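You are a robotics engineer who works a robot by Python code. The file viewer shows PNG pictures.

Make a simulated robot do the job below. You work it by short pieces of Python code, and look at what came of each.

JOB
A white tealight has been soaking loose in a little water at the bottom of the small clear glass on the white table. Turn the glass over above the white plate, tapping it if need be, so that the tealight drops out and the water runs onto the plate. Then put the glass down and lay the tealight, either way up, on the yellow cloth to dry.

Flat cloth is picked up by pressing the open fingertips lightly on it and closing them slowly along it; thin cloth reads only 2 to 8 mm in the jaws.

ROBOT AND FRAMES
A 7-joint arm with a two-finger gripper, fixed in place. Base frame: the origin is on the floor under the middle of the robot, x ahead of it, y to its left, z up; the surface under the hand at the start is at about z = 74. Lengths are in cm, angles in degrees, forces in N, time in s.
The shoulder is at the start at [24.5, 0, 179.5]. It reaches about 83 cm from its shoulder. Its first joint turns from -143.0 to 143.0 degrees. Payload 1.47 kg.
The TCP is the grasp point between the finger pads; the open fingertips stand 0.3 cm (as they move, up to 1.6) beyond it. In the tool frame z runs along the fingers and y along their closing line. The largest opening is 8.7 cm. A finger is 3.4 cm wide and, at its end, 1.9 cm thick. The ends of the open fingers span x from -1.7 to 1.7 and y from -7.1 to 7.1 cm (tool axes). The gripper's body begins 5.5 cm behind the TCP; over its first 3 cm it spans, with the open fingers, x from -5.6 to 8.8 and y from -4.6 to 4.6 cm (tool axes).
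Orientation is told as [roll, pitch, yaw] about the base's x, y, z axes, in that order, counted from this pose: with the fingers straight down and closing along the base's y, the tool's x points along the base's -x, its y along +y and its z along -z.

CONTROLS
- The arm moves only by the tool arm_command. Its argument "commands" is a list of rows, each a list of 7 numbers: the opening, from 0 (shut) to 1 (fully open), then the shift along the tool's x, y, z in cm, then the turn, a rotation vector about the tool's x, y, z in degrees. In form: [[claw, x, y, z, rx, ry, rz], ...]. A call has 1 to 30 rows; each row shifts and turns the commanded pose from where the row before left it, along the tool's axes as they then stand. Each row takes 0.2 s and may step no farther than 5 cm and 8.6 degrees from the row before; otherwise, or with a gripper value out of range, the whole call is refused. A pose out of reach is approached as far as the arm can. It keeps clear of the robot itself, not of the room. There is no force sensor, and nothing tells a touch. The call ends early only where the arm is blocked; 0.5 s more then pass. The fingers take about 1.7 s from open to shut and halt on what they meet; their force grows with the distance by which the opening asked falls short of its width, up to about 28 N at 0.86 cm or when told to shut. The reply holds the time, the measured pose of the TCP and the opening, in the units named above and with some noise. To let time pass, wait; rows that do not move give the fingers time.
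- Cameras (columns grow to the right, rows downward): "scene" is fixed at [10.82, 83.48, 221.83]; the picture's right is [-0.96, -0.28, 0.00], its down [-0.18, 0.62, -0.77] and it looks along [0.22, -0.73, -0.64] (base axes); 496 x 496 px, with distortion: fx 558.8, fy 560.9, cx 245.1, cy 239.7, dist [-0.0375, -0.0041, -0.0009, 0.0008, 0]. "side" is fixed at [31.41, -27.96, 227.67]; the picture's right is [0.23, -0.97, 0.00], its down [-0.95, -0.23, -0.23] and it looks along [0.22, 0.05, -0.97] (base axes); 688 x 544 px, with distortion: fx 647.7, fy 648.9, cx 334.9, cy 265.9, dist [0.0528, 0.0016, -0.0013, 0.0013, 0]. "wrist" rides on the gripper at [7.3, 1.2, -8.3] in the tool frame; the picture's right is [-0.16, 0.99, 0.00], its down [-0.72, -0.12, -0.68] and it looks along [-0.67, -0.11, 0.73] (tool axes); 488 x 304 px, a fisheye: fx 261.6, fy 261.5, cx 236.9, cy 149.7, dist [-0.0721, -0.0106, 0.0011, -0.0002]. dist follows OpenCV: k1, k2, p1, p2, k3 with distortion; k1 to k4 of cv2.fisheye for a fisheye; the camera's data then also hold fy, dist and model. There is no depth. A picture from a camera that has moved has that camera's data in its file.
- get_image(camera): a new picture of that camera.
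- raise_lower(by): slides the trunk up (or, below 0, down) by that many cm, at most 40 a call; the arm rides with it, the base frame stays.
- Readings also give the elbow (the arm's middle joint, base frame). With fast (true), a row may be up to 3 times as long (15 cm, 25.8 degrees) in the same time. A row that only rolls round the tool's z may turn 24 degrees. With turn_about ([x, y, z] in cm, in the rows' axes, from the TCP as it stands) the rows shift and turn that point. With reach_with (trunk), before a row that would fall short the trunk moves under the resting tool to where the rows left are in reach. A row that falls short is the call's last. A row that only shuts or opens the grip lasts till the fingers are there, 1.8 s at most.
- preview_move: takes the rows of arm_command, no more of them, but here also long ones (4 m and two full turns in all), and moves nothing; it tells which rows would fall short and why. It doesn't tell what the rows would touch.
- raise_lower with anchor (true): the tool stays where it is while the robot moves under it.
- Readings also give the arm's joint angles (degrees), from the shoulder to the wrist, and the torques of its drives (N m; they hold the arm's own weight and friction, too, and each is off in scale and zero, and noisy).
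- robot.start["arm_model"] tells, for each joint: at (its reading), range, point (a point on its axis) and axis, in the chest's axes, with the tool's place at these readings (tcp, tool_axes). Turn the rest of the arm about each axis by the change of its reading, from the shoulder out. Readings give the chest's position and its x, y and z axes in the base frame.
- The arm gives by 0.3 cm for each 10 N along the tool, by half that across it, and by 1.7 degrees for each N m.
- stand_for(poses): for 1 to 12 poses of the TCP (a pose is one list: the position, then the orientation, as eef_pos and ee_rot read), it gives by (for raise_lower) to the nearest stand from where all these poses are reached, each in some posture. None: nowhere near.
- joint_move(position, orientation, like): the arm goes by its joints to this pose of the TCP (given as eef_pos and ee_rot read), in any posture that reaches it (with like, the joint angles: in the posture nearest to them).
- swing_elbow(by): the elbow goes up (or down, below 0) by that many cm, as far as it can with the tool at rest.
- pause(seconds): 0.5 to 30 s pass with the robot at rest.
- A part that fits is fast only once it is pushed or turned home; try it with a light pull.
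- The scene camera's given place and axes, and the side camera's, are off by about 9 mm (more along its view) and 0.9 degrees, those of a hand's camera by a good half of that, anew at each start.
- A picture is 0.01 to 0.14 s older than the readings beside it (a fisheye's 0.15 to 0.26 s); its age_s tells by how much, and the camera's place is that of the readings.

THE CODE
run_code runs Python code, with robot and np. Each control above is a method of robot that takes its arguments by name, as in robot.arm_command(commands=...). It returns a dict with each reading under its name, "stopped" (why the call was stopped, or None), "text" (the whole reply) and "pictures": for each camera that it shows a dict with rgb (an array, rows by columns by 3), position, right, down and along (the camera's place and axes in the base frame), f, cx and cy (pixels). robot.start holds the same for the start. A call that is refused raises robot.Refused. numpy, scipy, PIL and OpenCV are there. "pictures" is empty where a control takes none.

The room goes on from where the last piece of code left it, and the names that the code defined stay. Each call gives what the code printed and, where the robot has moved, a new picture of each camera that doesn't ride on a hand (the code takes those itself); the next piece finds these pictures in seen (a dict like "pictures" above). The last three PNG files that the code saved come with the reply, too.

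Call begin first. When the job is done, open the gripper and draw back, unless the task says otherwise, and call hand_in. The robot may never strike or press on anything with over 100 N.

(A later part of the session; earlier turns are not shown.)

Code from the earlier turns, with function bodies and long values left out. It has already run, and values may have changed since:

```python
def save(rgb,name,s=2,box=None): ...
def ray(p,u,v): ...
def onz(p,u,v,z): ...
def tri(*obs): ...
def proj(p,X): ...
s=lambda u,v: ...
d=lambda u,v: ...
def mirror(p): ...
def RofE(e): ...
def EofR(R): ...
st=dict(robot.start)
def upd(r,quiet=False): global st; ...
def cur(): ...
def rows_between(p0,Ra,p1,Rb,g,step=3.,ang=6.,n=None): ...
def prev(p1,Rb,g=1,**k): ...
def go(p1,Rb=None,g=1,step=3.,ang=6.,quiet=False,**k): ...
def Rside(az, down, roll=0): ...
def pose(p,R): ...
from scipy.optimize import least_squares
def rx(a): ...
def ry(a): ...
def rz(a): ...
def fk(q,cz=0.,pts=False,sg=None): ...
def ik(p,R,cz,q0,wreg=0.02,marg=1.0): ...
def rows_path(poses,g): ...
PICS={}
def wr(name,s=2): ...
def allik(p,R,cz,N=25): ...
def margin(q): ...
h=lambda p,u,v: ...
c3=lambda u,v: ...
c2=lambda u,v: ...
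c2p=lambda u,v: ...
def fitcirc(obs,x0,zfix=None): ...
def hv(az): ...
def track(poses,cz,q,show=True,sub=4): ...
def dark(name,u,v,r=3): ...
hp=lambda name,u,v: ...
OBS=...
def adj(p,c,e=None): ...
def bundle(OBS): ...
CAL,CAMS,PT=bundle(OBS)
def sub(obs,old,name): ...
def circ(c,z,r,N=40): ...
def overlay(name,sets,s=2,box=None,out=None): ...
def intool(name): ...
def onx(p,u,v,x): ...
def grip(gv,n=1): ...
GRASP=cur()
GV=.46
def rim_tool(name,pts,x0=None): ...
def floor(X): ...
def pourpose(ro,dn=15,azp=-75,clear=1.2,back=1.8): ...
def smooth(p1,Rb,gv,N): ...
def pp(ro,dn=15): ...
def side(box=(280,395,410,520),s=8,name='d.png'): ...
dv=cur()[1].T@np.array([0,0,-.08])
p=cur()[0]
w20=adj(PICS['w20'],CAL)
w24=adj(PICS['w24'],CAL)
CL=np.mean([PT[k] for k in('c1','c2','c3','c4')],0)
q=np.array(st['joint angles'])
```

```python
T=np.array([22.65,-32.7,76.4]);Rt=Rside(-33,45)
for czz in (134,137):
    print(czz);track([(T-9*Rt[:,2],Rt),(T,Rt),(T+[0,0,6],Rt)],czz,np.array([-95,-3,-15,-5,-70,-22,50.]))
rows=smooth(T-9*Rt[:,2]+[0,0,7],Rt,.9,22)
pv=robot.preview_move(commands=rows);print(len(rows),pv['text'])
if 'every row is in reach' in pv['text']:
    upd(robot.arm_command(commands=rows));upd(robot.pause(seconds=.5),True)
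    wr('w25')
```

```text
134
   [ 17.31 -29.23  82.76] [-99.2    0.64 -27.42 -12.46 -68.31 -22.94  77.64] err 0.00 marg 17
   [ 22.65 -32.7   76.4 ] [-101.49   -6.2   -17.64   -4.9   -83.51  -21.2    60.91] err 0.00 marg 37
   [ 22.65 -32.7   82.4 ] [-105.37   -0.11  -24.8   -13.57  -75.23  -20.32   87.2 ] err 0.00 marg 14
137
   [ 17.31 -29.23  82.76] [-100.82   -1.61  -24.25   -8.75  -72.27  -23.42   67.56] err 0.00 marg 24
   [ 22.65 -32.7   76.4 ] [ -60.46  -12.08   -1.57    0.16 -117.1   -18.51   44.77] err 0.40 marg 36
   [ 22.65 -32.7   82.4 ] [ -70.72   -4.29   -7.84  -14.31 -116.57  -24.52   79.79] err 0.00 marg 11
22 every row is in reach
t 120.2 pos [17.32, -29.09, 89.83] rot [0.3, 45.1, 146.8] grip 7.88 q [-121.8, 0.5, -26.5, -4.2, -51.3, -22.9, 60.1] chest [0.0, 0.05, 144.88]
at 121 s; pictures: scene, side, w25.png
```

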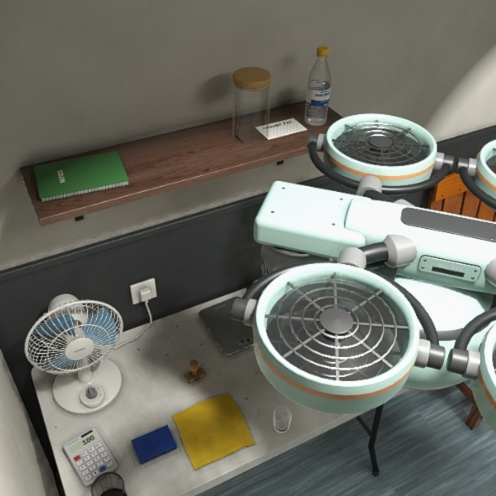

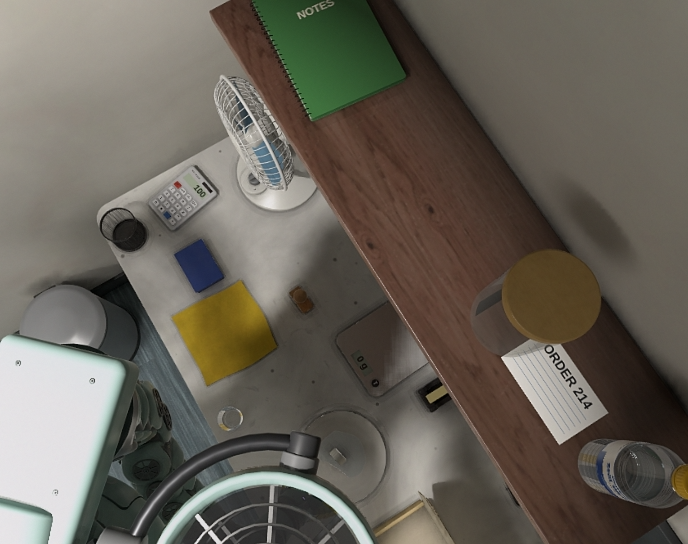

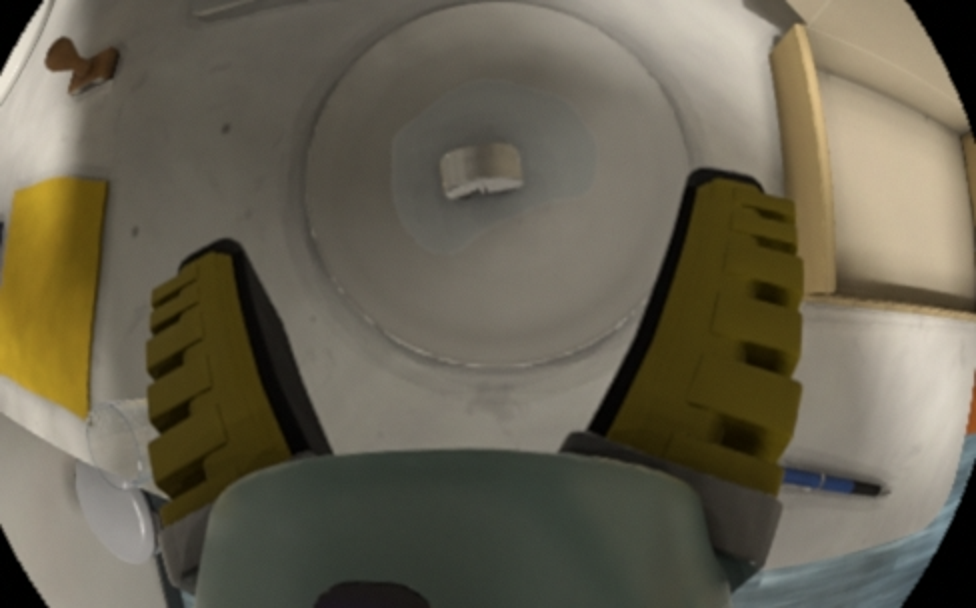

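```python
upd(robot.raise_lower(by=-8.5));upd(robot.pause(seconds=.5),True)
wr('w26')
grip(.43,3);upd(robot.pause(seconds=.5))
wr('w27')
save(PICS['w25']['rgb'],'c.png',12,(205,55,280,115))
```

```text
t 122.4 pos [17.23, -29.22, 81.37] rot [0.2, 45.0, 146.8] grip 7.88 q [-120.1, 0.0, -26.4, -4.2, -53.6, -23.1, 60.0] chest [0.09, -0.02, 136.46]  
t 124.5 pos [17.18, -29.27, 81.42] rot [0.2, 45.1, 146.8] grip 3.92 q [-120.1, -0.1, -26.3, -4.2, -53.6, -23.1, 59.8] chest [0.09, -0.02, 136.46]  
t 125.0 pos [17.19, -29.26, 81.41] rot [0.2, 45.1, 146.8] grip 3.92 q [-120.1, -0.1, -26.3, -4.2, -53.6, -23.1, 59.8] chest [0.09, -0.02, 136.46]
at 125 s; pictures: scene, side, w26.png, w27.png, c.png
```

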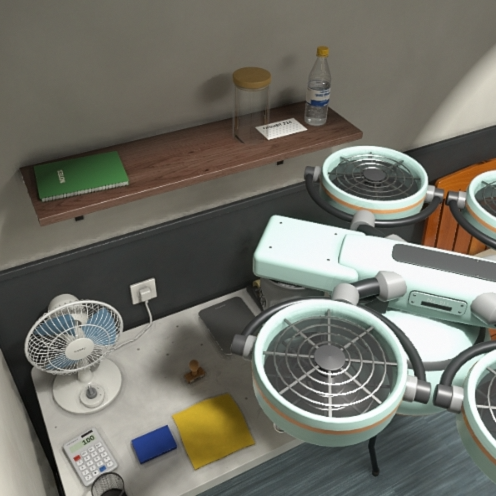

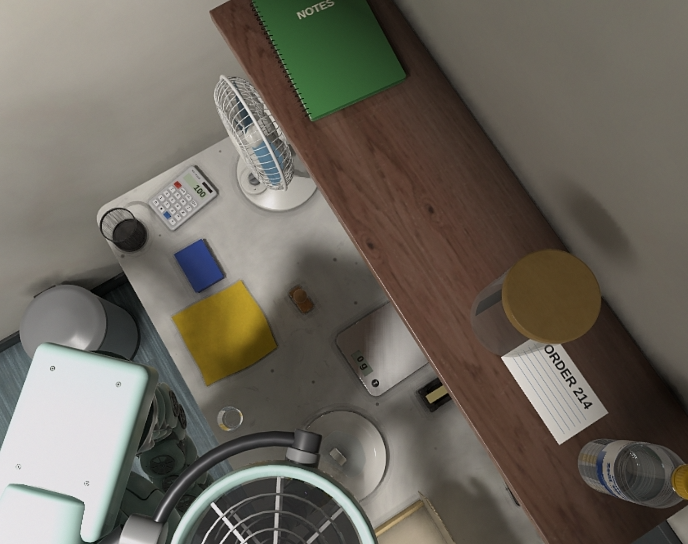

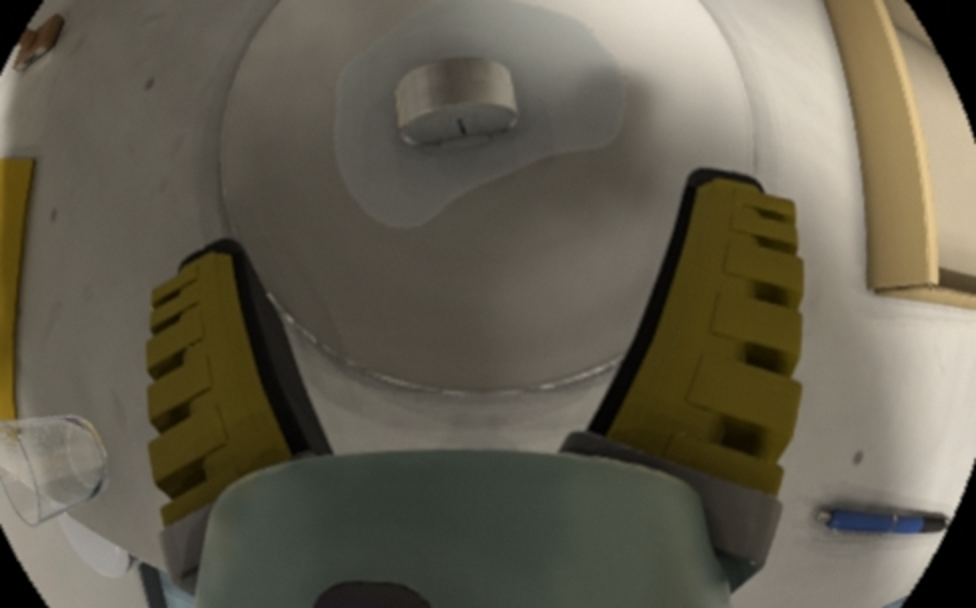

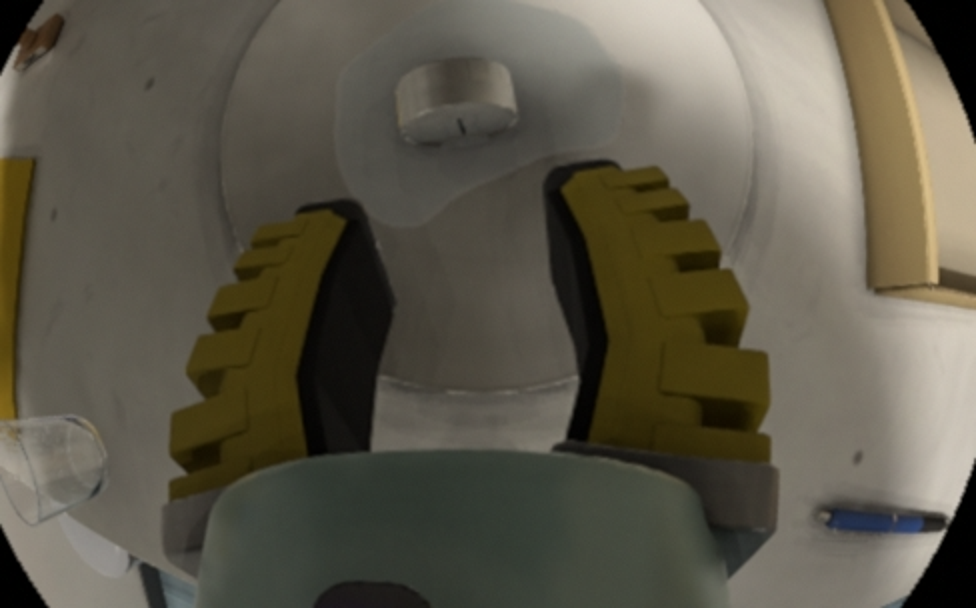

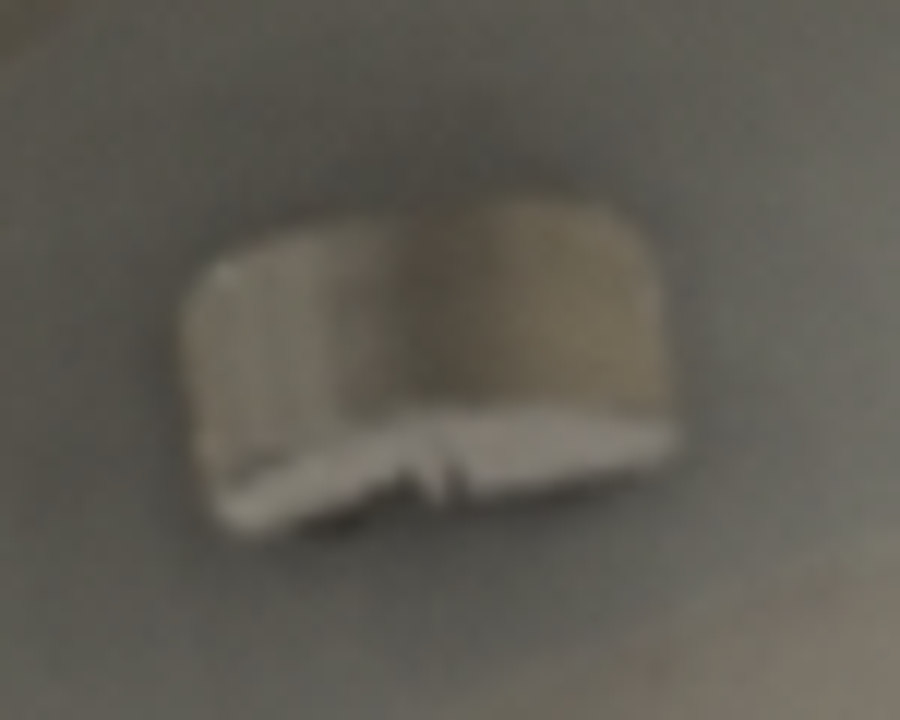

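```python
WT=intool('w27')
for uv in [(352,200),(362,215),(345,225),(322,275),(300,365),(394,302),(547,178),(560,168),(562,197),(585,250),(606,335),(552,265)]:
    print(uv,onx(*h(WT,*uv),1.7),onx(*h(WT,*uv),-1.7))
def enh(name,box,s,out):
    a=PICS[name]['rgb'][box[1]:box[3],box[0]:box[2]].astype(float);lo,hi=np.percentile(a,[.5,99.8])
    save(np.clip((a-lo)/(hi-lo)*255,0,255).astype(np.uint8),out,s)
enh('w26',(190,20,270,85),12,'c26.png');enh('w20',(336,31,376,71),20,'c20.png');enh('w24',(316,26,356,66),20,'c24.png')
```

```text
(352, 200) [ 1.7  -2.38  0.97] [-1.7  -4.55  6.97]
(362, 215) [ 1.7  -2.04  0.29] [-1.7  -3.98  5.85]
(345, 225) [ 1.7  -2.35  0.03] [-1.7  -4.5   5.43]
(322, 275) [ 1.7  -2.51 -1.45] [-1.7  -4.76  2.98]
(300, 365) [ 1.7  -2.44 -3.51] [-1.7  -4.65 -0.43]
(394, 302) [ 1.7  -1.07 -2.4 ] [-1.7  -2.39  1.41]
(547, 178) [1.7  1.66 0.65] [-1.7   2.13  6.44]
(560, 168) [1.7  1.98 0.99] [-1.7   2.65  7.01]
(562, 197) [ 1.7   1.85 -0.11] [-1.7   2.43  5.19]
(585, 250) [ 1.7   1.98 -1.74] [-1.7   2.65  2.49]
(606, 335) [ 1.7   1.95 -3.6 ] [-1.7   2.6  -0.57]
(552, 265) [ 1.7   1.4  -2.01] [-1.7   1.7   2.04]
at 125 s; pictures: c26.png, c20.png, c24.png
```

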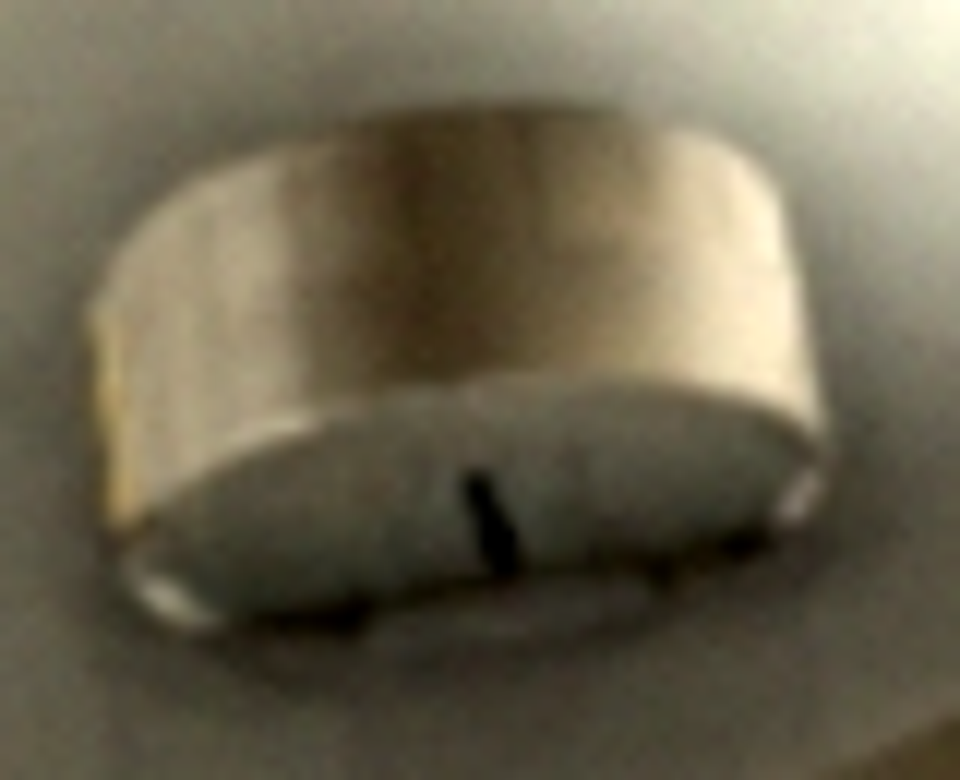

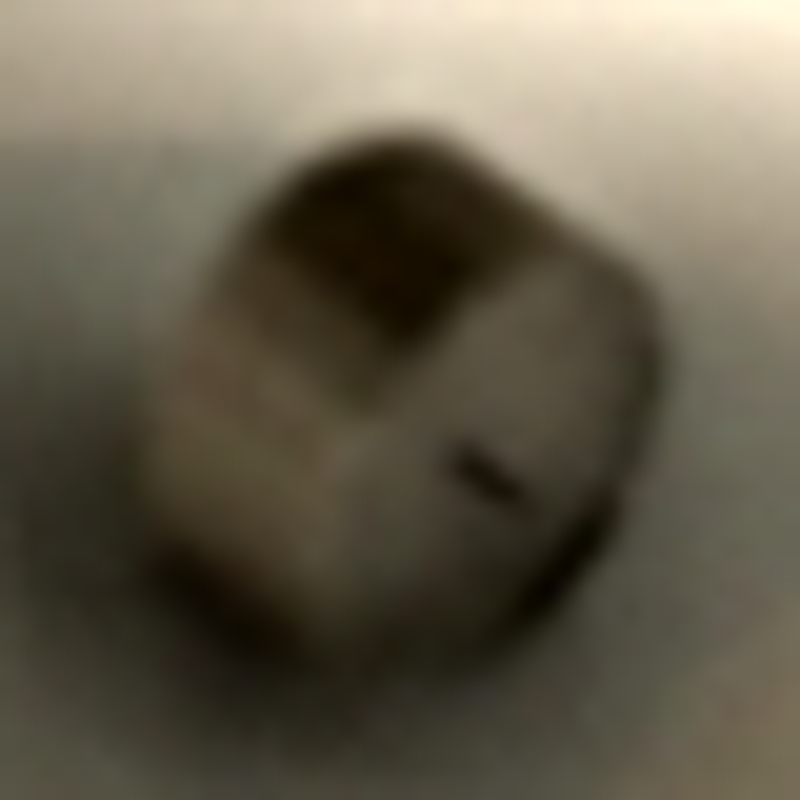

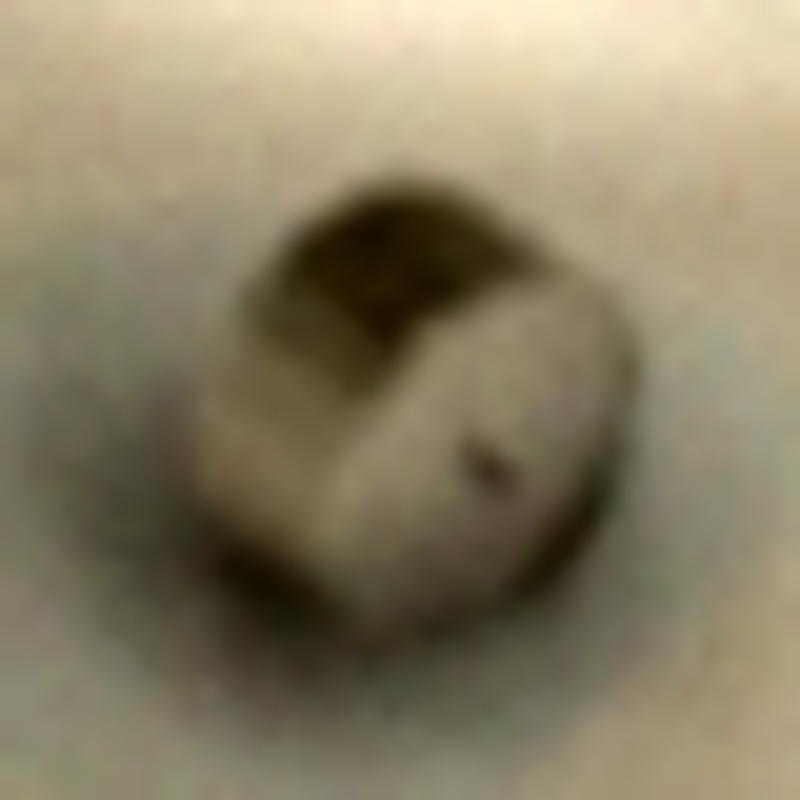

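```python
OBS['d1']+=[dark('w24',394,225),dark('w25',135,231),dark('w26',54,215),dark('w8',318,73),dark('w23',295,130)]
OBS['d2']+=[dark('w24',465,138),dark('w25',226,128),dark('w26',150,84),dark('w23',423,18),dark('w20',457,156)]
OBS['d5']=[dark('w5',543,390),dark('w26',858,458),dark('w8',901,165),dark('w23',950,255),dark('w20',851,374),dark('w7',837,149)]
k26=lambda u,v:('w26',190+u/12-.5,20+v/12-.5);k20=lambda u,v:('w20',336+u/20-.5,31+v/20-.5);k24=lambda u,v:('w24',316+u/20-.5,26+v/20-.5);k25=lambda u,v:('w25',205+u/12-.5,55+v/12-.5)
OBS['wk2']=[k26(492,525),k20(488,475),k24(487,465),k25(455,485)]
CAL,CAMS,PT=bundle(OBS)
front=[k26(*a) for a in [(125,560),(160,500),(270,425),(450,380),(600,370),(740,395),(825,450),(800,515),(190,630)]]+[k20(*a) for a in [(575,250),(650,290),(668,370),(625,510),(540,625),(400,380),(330,480)]]+[k24(*a) for a in [(560,275),(635,340),(615,500),(530,595),(410,350),(325,490)]]+[k25(*a) for a in [(215,510),(420,412),(550,405),(680,435)]]
back=[k26(*a) for a in [(92,310),(130,230),(260,152),(480,100),(640,108),(750,150),(785,200)]]+[k20(*a) for a in [(410,125),(300,170),(215,270),(150,430)]]+[k24(*a) for a in [(410,170),(300,225),(235,315),(195,440)]]+[k25(*a) for a in [(185,300),(250,240),(440,200),(600,205),(655,255)]]
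def cyl(x):
    c=x[:3];w_=hv(x[3]);u_=hv(x[3]+90);a=np.linspace(0,2*np.pi,720)
    ring=x[4]*(np.outer(np.cos(a),u_)+np.outer(np.sin(a),[0,0,1.]))
    return c+w_*x[5]/2+ring,c-w_*x[5]/2+ring
def fc(x):
    F,B=cyl(x);res=[]
    for ring,obs in((F,front),(B,back)):
        pr={a:proj(CAMS[a],ring) for a in {o[0] for o in obs}}
        for a,u,v in obs:
            P=pr[a];i=np.argmin(np.linalg.norm(P-[u,v],axis=1));tg=P[(i+1)%719]-P[i-1 if i else -2];tg/=np.linalg.norm(tg)
            dd=np.array([u,v])-P[i];res.append(dd[0]*tg[1]-dd[1]*tg[0])
    return np.array(res)
r=least_squares(fc,[22.65,-32.7,76.4,147,1.9,1.6],diff_step=1e-4);print(r.x,np.abs(r.fun).max(),r.fun.std());TL=r.x
```

```text
cam [-2.42 -4.14 -0.91 -2.95  8.11 -9.15] [0.12 0.12 0.16 0.15 0.14 0.17] cost 7667.667985163991 196
d1 [ 37.57 -12.91  74.47] [ 37.44 -15.09  74.21] [0.09 0.1  0.11]
d2 [ 37.45 -22.8   74.5 ] [ 38.03 -24.68  74.78] [0.09 0.1  0.11]
d4 [ 58.53 -28.51  74.3 ] [ 56.4  -26.03  74.18] [0.16 0.15 0.12]
wick [25.13 -7.65 76.72] [ 24.47 -10.88  78.16] [0.11 0.12 0.14]
c1 [31.02  0.67 73.76] [29.54 -2.02 73.07] [0.13 0.12 0.25]
c2 [ 43.33 -12.87  74.56] [ 42.78 -14.14  73.48] [0.16 0.15 0.22]
c3 [56.14 -0.14 75.02] [55.37  0.39 70.17] [0.33 0.15 0.36]
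c4 [43.71 13.07 74.83] [38.77 11.49 74.65] [0.21 0.18 0.39]
d5 [  3.55 -31.47  65.24] [  1.55 -39.9   73.72] [0.21 0.2  0.12]
wk2 [ 22.11 -31.82  77.01] [ 23.81 -32.26  84.52] [0.11 0.12 0.14]
[ 24.81 -32.24  85.28 146.11   1.9    1.07] 9.73419571754127 4.895463492126771
at 125 s; pictures: none, as the robot has not moved
```

```python
del OBS['d5']
CAL,CAMS,PT=bundle(OBS)
r=least_squares(fc,[22.65,-32.7,76.4,147,1.9,1.6],diff_step=1e-4);print(r.x,np.abs(r.fun).max(),r.fun.std());TL=r.x
F,B=cyl(TL)
overlay('w26',[F[::20],B[::20]],12,(190,20,270,85),'c26')
```

```text
cam [ 0.    0.1   0.21 -0.13  0.43  0.74] [0.13 0.14 0.16 0.16 0.16 0.21] cost 15.945090682958853 177
d1 [ 37.57 -12.91  74.47] [ 37.46 -13.07  74.04] [0.1  0.1  0.12]
d2 [ 37.45 -22.8   74.5 ] [ 37.19 -22.97  74.05] [0.09 0.1  0.12]
d4 [ 58.53 -28.51  74.3 ] [ 57.6  -28.34  74.04] [0.18 0.18 0.12]
wick [25.13 -7.65 76.72] [24.79 -7.25 76.95] [0.12 0.13 0.15]
c1 [31.02  0.67 73.76] [30.58  0.77 74.31] [0.17 0.13 0.26]
c2 [ 43.33 -12.87  74.56] [ 43.08 -12.88  74.31] [0.15 0.14 0.2 ]
c3 [56.14 -0.14 75.02] [56.5  -0.25 74.49] [0.25 0.15 0.26]
c4 [43.71 13.07 74.83] [44.14 13.24 74.21] [0.22 0.18 0.29]
wk2 [ 22.11 -31.82  77.01] [ 21.76 -31.89  76.65] [0.12 0.12 0.16]
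[ 22.48 -32.29  76.66 147.88   1.89   1.62] 1.4609429013932842 0.5512029063067357
at 125 s; pictures: c26.png
```

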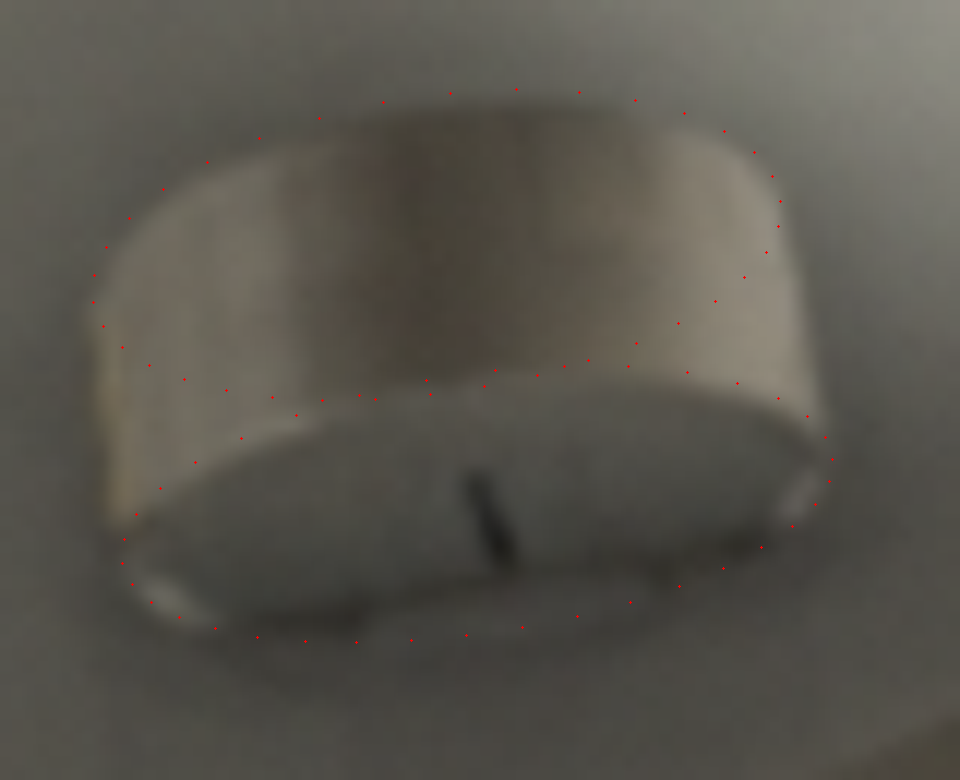

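```python
T=TL[:3].copy();Rt=Rside(TL[3]-180,45);CT=np.array([-.1,0,.75]);TG=T-Rt@CT;print(TG)
grip(.68,2)
upd(robot.raise_lower(by=-2.5,anchor=True))
rows=smooth(TG-2.8*Rt[:,2]+[0,0,.2],Rt,.68,9)
pv=robot.preview_move(commands=rows);print(len(rows),pv['text'])
if 'every row is in reach' in pv['text']:
    upd(robot.arm_command(commands=rows));upd(robot.pause(seconds=.5))
    wr('w28');overlay('w28',[F[::20],B[::20]],5,(140,30,340,190),'c28')
```

```text
[ 22.1  -32.05  77.26]
t 126.0 pos [17.18, -29.26, 81.41] rot [0.2, 45.1, 146.8] grip 6.04 q [-120.1, -0.1, -26.3, -4.2, -53.6, -23.1, 59.8] chest [0.09, -0.02, 136.46]  
t 127.3 pos [17.22, -29.22, 81.42] rot [0.2, 45.1, 146.8] grip 6.04 q [-118.2, 3.2, -29.0, -8.6, -49.2, -21.3, 70.0] chest [0.02, 0.01, 133.94]  
9 every row is in reach
t 129.5 pos [20.54, -30.83, 79.29] rot [0.1, 44.8, 148.1] grip 6.04 q [-123.6, 0.7, -26.3, -6.4, -54.2, -21.0, 67.3] chest [0.02, -0.0, 133.94]  
t 130.0 pos [20.56, -30.83, 79.3] rot [0.0, 45.0, 148.1] grip 6.04 q [-123.6, 0.7, -26.3, -6.4, -54.2, -21.0, 67.4] chest [0.02, -0.0, 133.94]
at 130 s; pictures: scene, side, w28.png, c28.png
```

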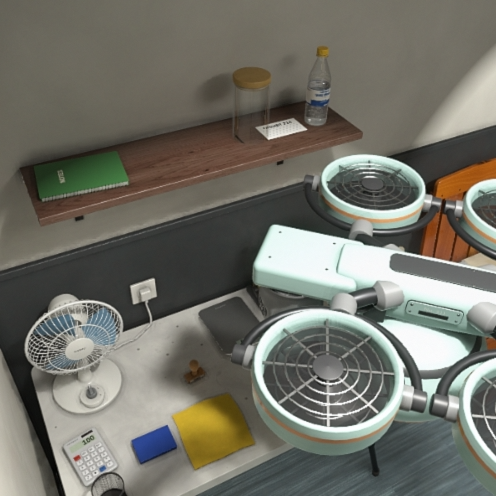

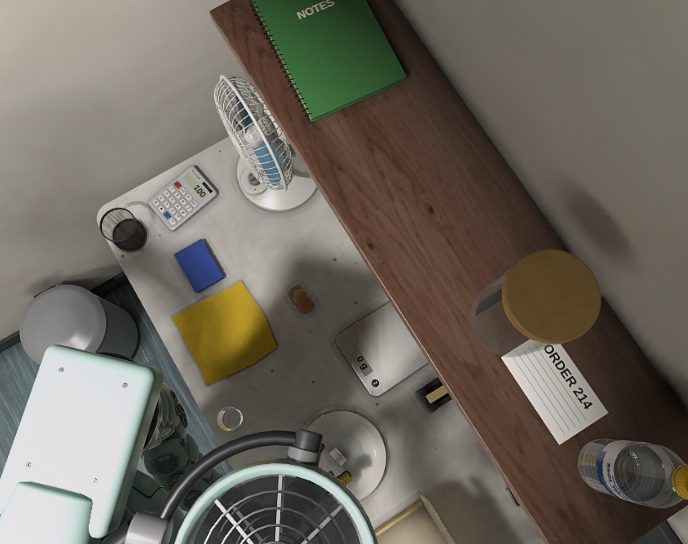

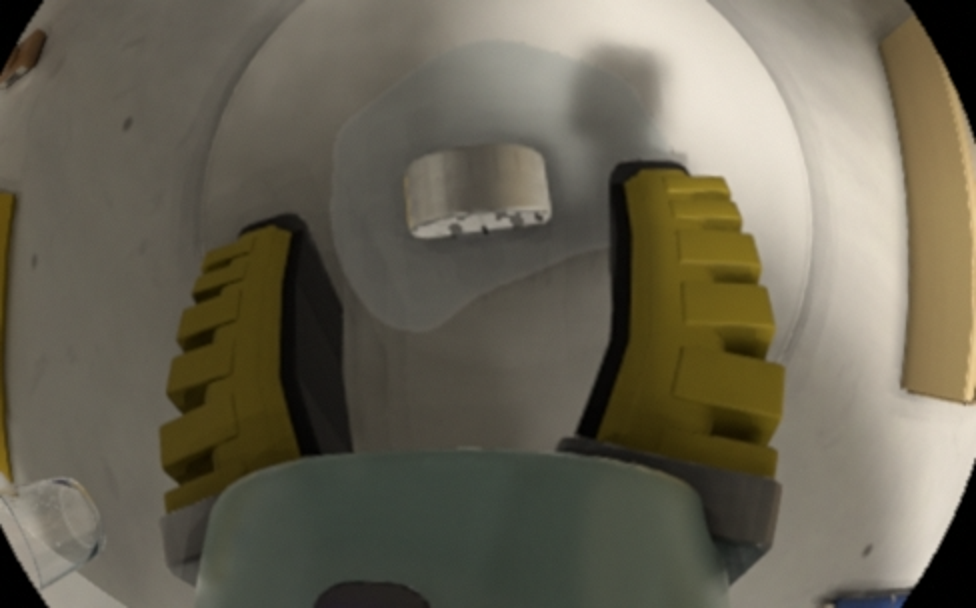

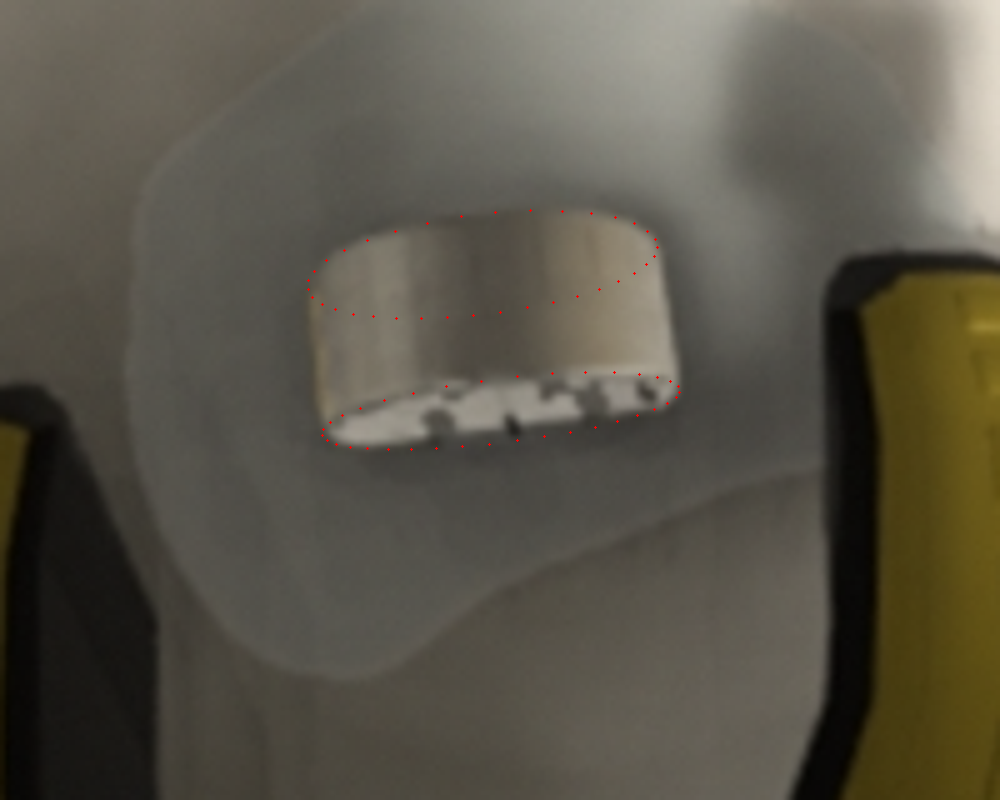

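```python
upd(robot.arm_command(commands=smooth(TG,Rt,.68,7)));upd(robot.pause(seconds=.5))
p,R=cur();print('tealight in tool',R.T@(T-p),st['joint torques'])
wr('w29');overlay('w29',[F[::20],B[::20]],4,(120,50,360,230),'c29')
```

```text
t 131.8 pos [21.97, -32.1, 77.25] rot [-0.2, 45.0, 147.6] grip 6.04 q [-119.1, -4.5, -22.9, -2.3, -65.6, -22.1, 57.7] chest [0.02, -0.0, 133.94]  
t 132.3 pos [21.98, -32.1, 77.25] rot [-0.2, 45.0, 147.6] grip 6.04 q [-119.2, -4.5, -22.9, -2.3, -65.5, -22.1, 57.8] chest [0.02, -0.0, 133.94]  
tealight in tool [-0.04 -0.11  0.79] [-0.02, -4.26, -5.71, -1.95, 1.1, -0.41, 0.01]
at 132 s; pictures: scene, side, w29.png, c29.png
```

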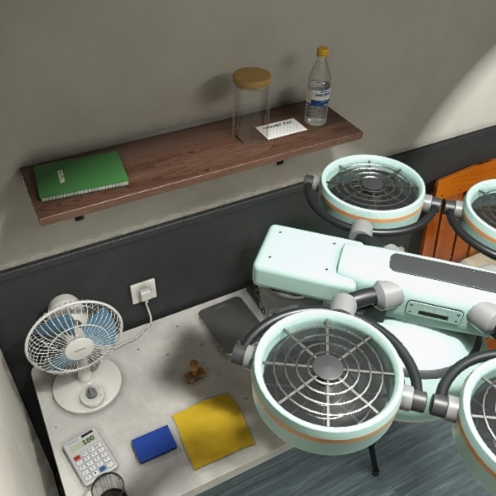

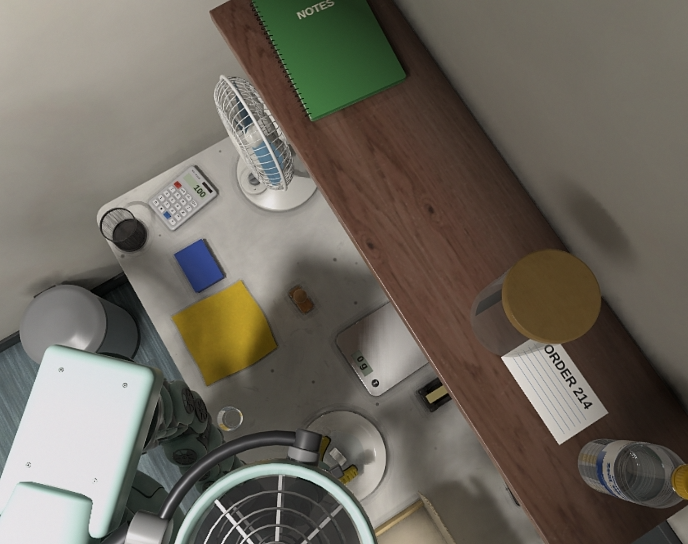

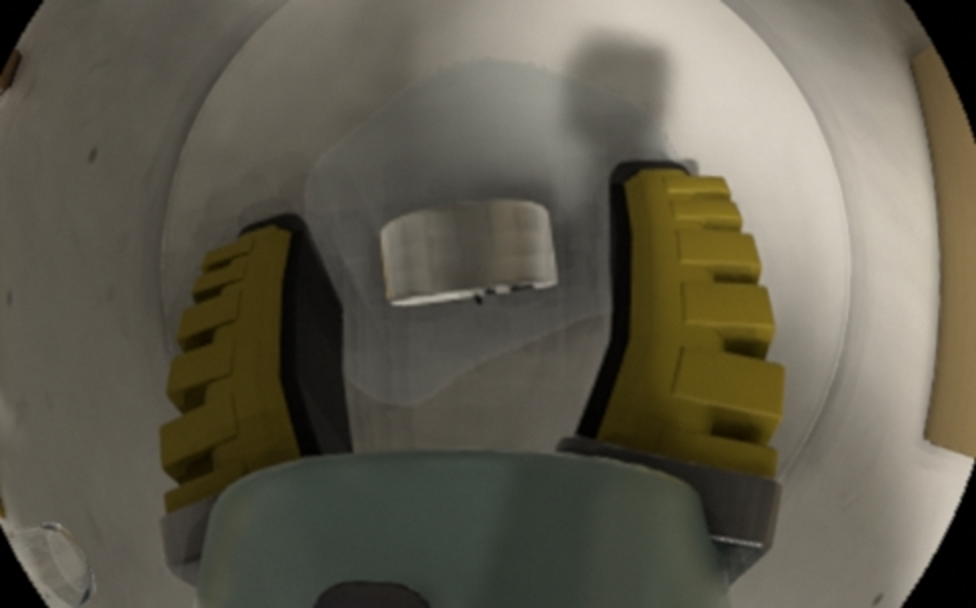

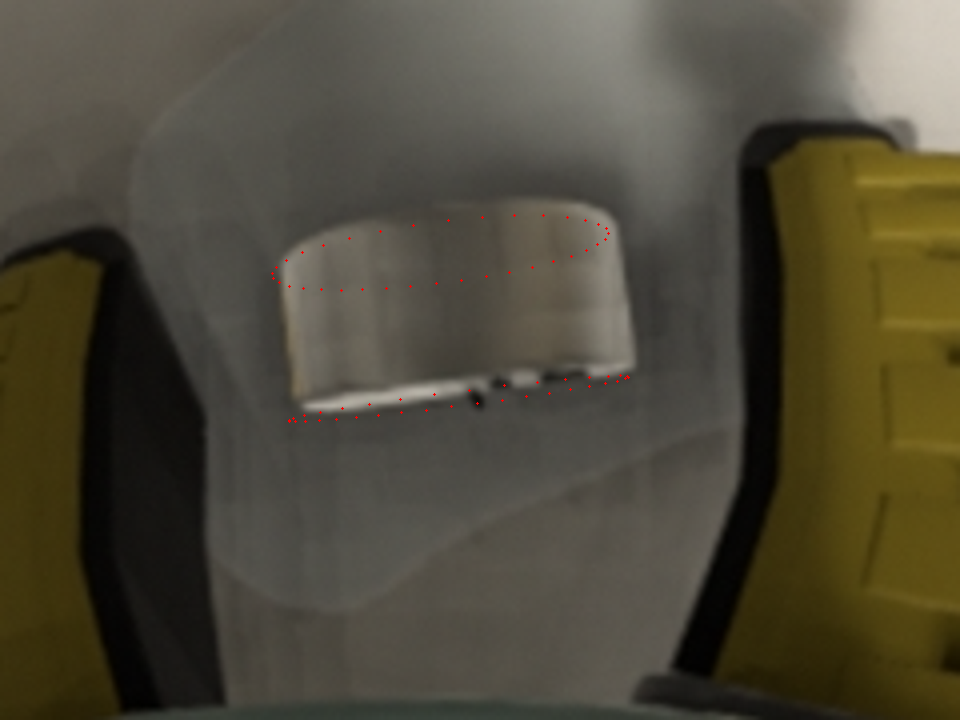

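```python
upd(robot.arm_command(commands=[[.68,.2,0,.2,0,0,0],[.68,0,0,0,0,0,0]]))
grip(.52,2);grip(.44,2);grip(.36,3);upd(robot.pause(seconds=.5))
TGR=cur();print(st['joint torques'])
wr('w30');overlay('w30',[F[::20],B[::20]],4,(120,50,360,230),'c30')
```

```text
t 132.9 pos [22.23, -32.37, 77.13] rot [-0.2, 45.0, 147.6] grip 6.04 q [-119.4, -4.7, -22.8, -2.2, -65.9, -22.0, 57.7] chest [0.02, -0.0, 133.94]  
t 133.9 pos [22.24, -32.39, 77.15] rot [-0.2, 45.0, 147.6] grip 4.69 q [-119.4, -4.7, -22.8, -2.2, -65.8, -22.0, 57.8] chest [0.02, -0.0, 133.94]  
t 134.9 pos [22.24, -32.39, 77.15] rot [-0.2, 45.0, 147.6] grip 3.96 q [-119.4, -4.7, -22.8, -2.2, -65.8, -22.0, 57.8] chest [0.02, -0.0, 133.94]  
t 136.2 pos [22.23, -32.3, 77.22] rot [-0.2, 45.0, 147.6] grip 3.54 q [-119.6, -4.4, -22.9, -2.5, -65.4, -21.9, 58.5] chest [0.02, -0.0, 133.93]  
t 136.7 pos [22.23, -32.31, 77.22] rot [-0.2, 45.0, 147.5] grip 3.54 q [-119.5, -4.4, -22.9, -2.5, -65.5, -21.9, 58.5] chest [0.02, -0.0, 133.94]  
[-0.06, -4.32, -5.99, -1.74, 1.08, -0.24, 0.0]
at 137 s; pictures: scene, side, w30.png, c30.png
```

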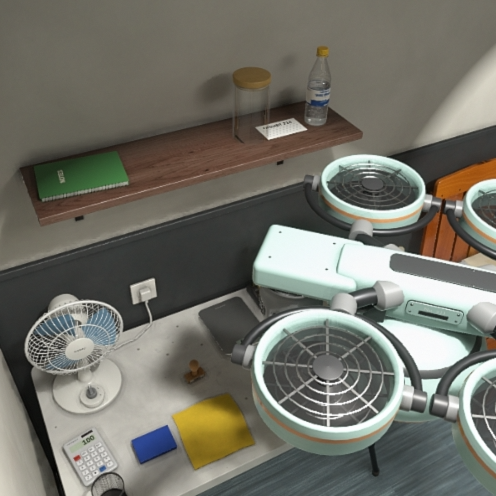

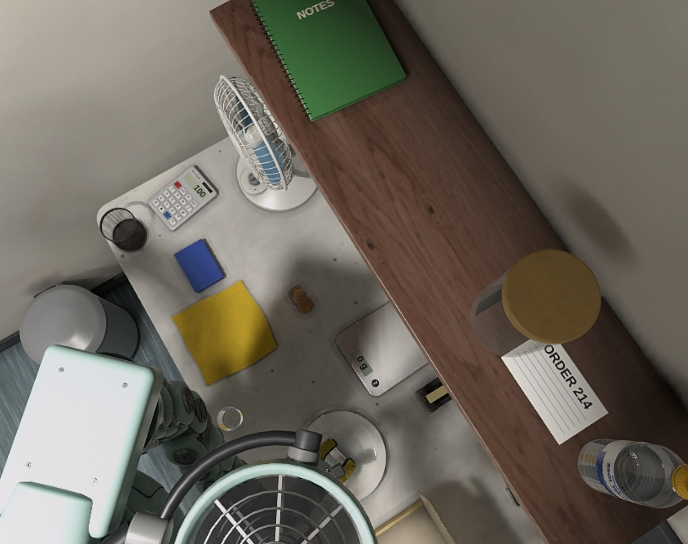

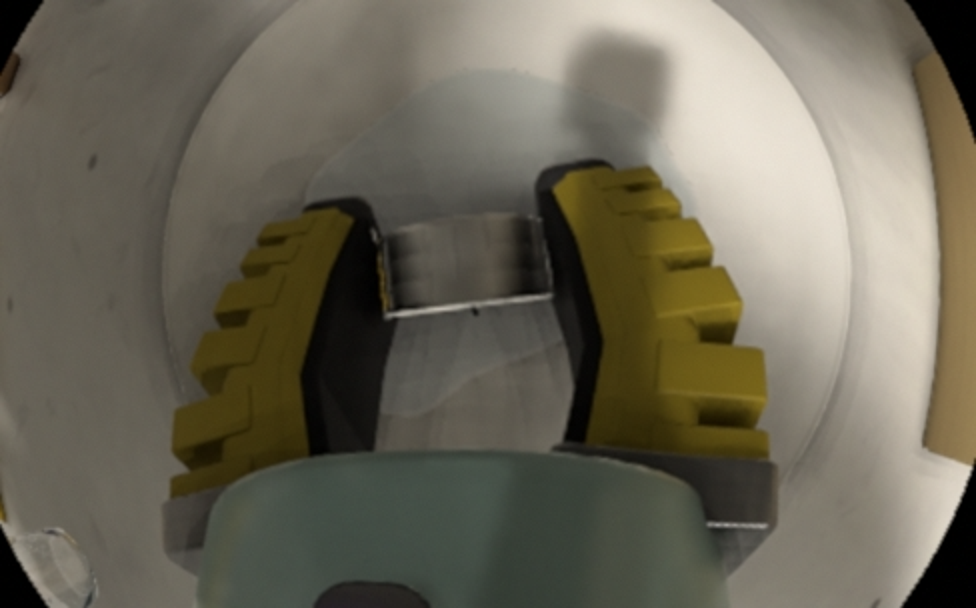

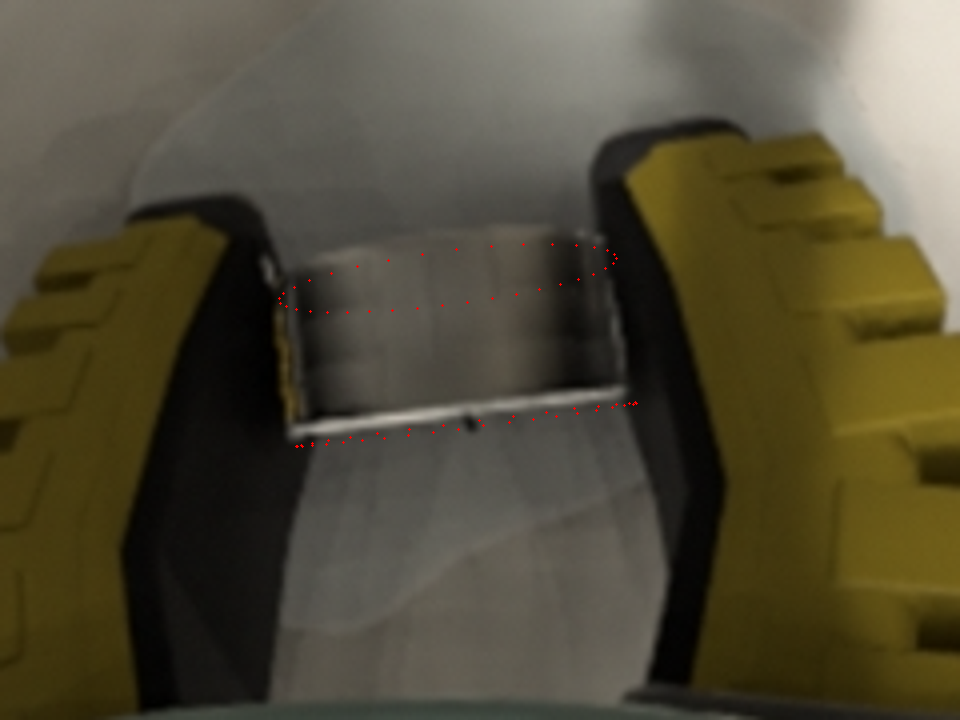

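```python
GT=.35
upd(robot.arm_command(commands=smooth(cur()[0]+[0,0,1.5],cur()[1],GT,6)));upd(robot.pause(seconds=.5))
wr('w31')
upd(robot.raise_lower(by=4.5));upd(robot.pause(seconds=2))
wr('w32');side()
```

```text
t 138.3 pos [22.25, -32.21, 78.73] rot [-0.3, 44.9, 147.5] grip 3.52 q [-120.1, -1.6, -24.3, -6.2, -62.5, -20.7, 68.2] chest [0.02, -0.0, 133.94]  
t 138.8 pos [22.27, -32.21, 78.73] rot [-0.3, 44.9, 147.4] grip 3.52 q [-120.1, -1.6, -24.3, -6.2, -62.6, -20.7, 68.2] chest [0.02, -0.0, 133.94]  
t 139.9 pos [22.3, -32.36, 83.27] rot [-0.3, 44.9, 147.5] grip 3.52 q [-118.4, -1.3, -24.4, -7.1, -63.9, -20.6, 70.3] chest [0.01, 0.13, 138.21]  
t 141.9 pos [22.28, -32.32, 83.25] rot [-0.3, 44.9, 147.4] grip 3.52 q [-118.4, -1.3, -24.4, -7.1, -63.9, -20.6, 70.3] chest [0.01, 0.13, 138.21]
at 142 s; pictures: scene, side, w31.png, w32.png, d.png
```

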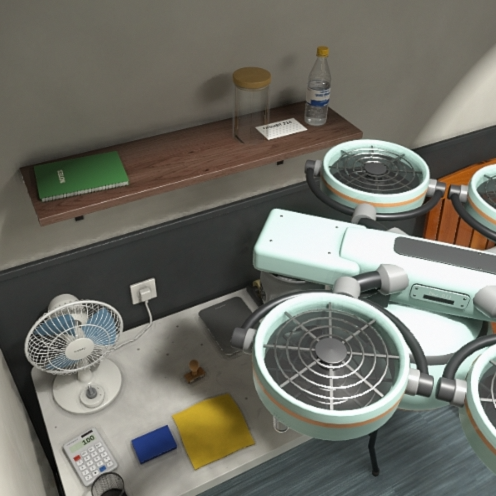

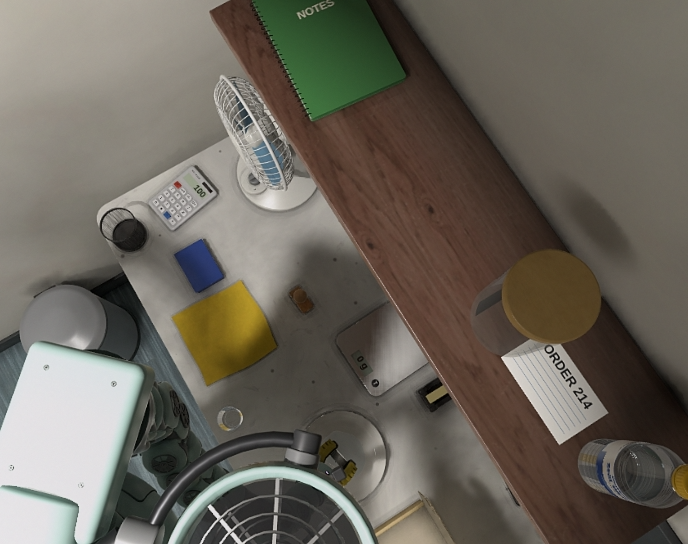

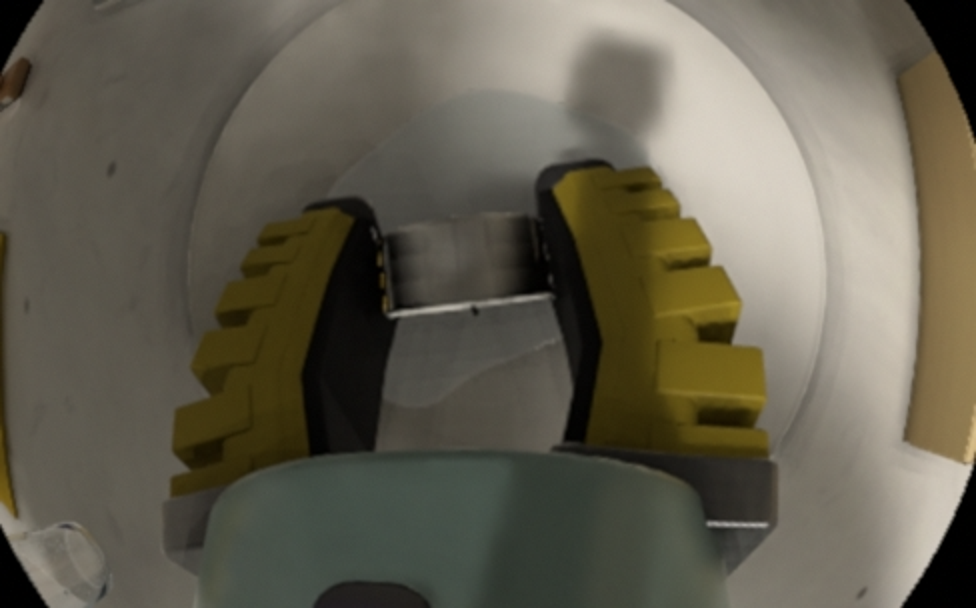

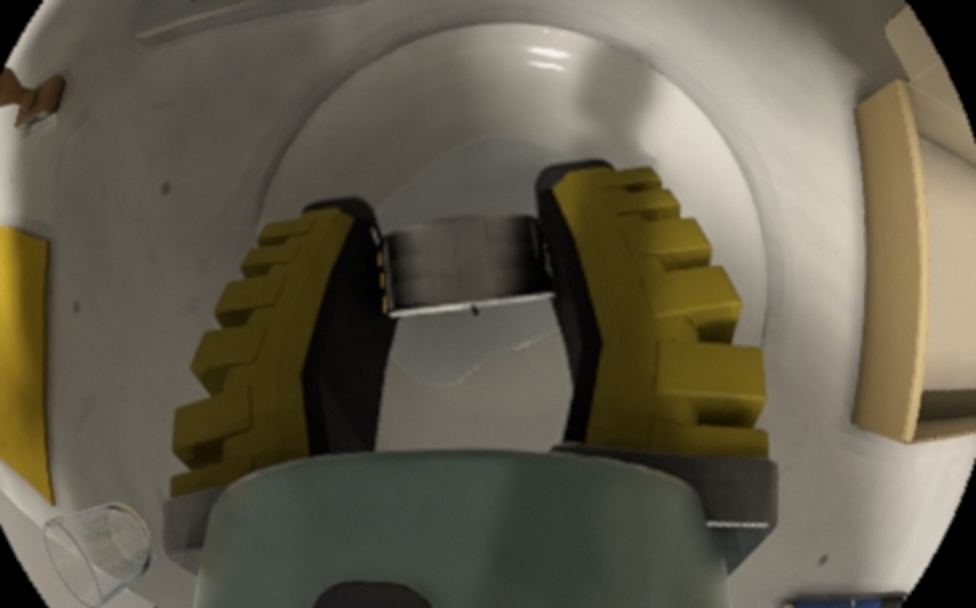

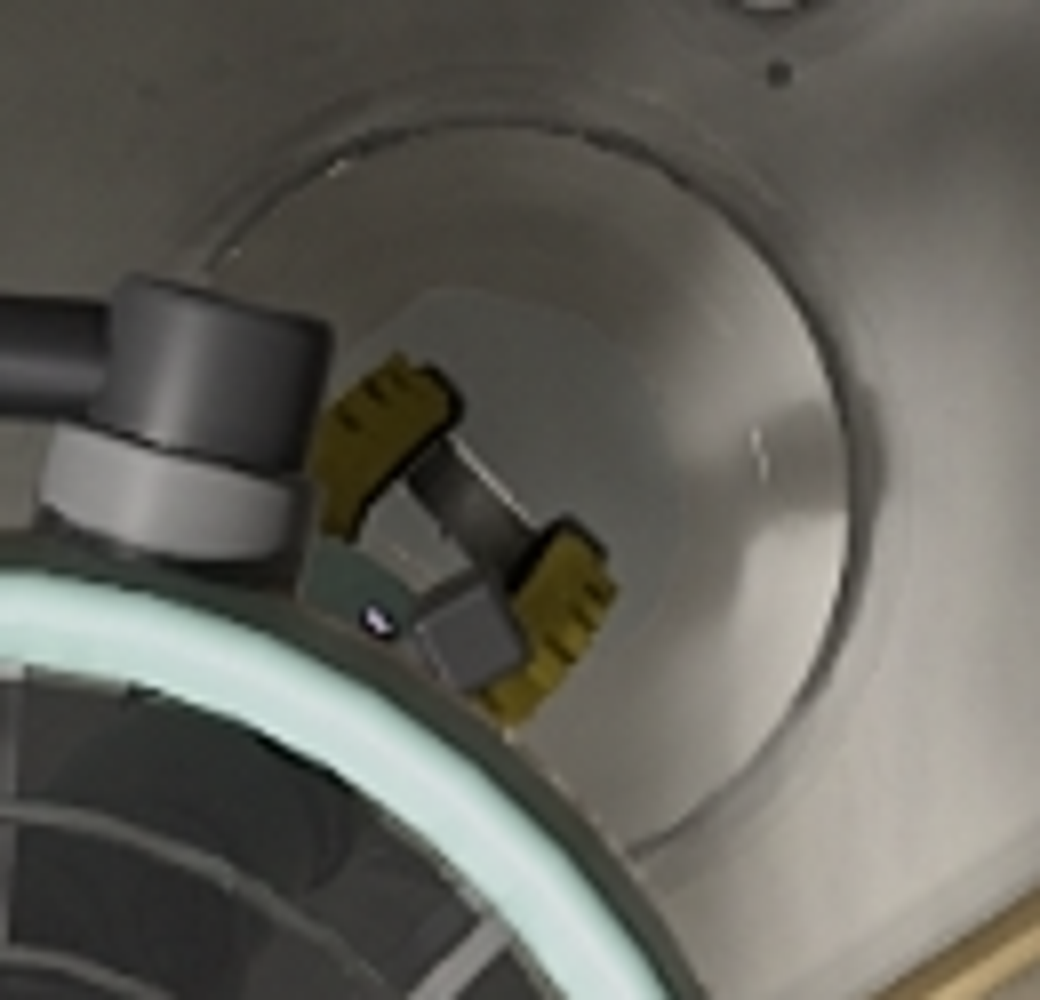

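```python
q=np.array(st['joint angles']);cz=st['chest position'][2]+4
CL=np.mean([PT[k] for k in('c1','c2','c3','c4')],0);print(CL)
for azc in (-33,-60):
    print(azc)
    track([(np.array([22.3,-32.3,87.3]),Rside(-33,45,-a)) for a in (0,60,120,180)]+[(np.array([33,-16,88.]),Rside((azc-33)/2,52,-180)),(np.r_[CL[:2],87],Rside(azc,58,-180)),(np.r_[CL[:2],80],Rside(azc,58,-180))],cz,q)
```

```text
[43.57  0.22 74.33]
-33
   [ 22.3 -32.3  87.3] [-118.45   -0.77  -24.47   -7.71  -63.08  -20.06   71.84] err 0.00 marg 23
   [ 22.3 -32.3  87.3] [-113.98   -1.33  -23.57   -8.38  -67.98  -20.28   12.81] err 0.00 marg 25
   [ 22.3 -32.3  87.3] [-109.46   -1.85  -22.52   -9.07  -72.93  -20.53  -46.17] err 0.00 marg 27
   [ 22.3 -32.3  87.3] [-105.07   -2.3   -21.36   -9.74  -77.74  -20.81 -105.19] err 0.00 marg 29
   [ 33. -16.  88.] [-140.      9.69  -16.39  -16.    -47.81   -8.02 -106.75] err 7.56 marg 1
   [43.57  0.22 87.  ] [-112.36   12.9    17.6   -16.    -70.91   -0.97 -171.  ] err 9.64 marg 1
   [43.57  0.22 80.  ] [-135.37    9.61   14.26  -16.    -76.48    2.85 -138.52] err 6.01 marg 4
-60
   [ 22.3 -32.3  87.3] [-118.45   -0.77  -24.47   -7.71  -63.08  -20.06   71.84] err 0.00 marg 23
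   [ 22.3 -32.3  87.3] [-113.98   -1.33  -23.57   -8.38  -67.98  -20.28   12.81] err 0.00 marg 25
   [ 22.3 -32.3  87.3] [-109.46   -1.85  -22.52   -9.07  -72.93  -20.53  -46.17] err 0.00 marg 27
   [ 22.3 -32.3  87.3] [-105.07   -2.3   -21.36   -9.74  -77.74  -20.81 -105.19] err 0.00 marg 29
   [ 33. -16.  88.] [-138.45    9.42  -10.09  -16.    -27.84   -4.14 -129.53] err 8.72 marg 3
   [43.57  0.22 87.  ] [ -75.85   17.41   12.32  -16.    -72.52   -6.38 -171.  ] err 9.50 marg 1
   [43.57  0.22 80.  ] [ -81.8    16.18   13.52  -16.    -69.52   -3.7  -171.  ] err 4.96 marg 1
at 142 s; pictures: none, as the robot has not moved
```

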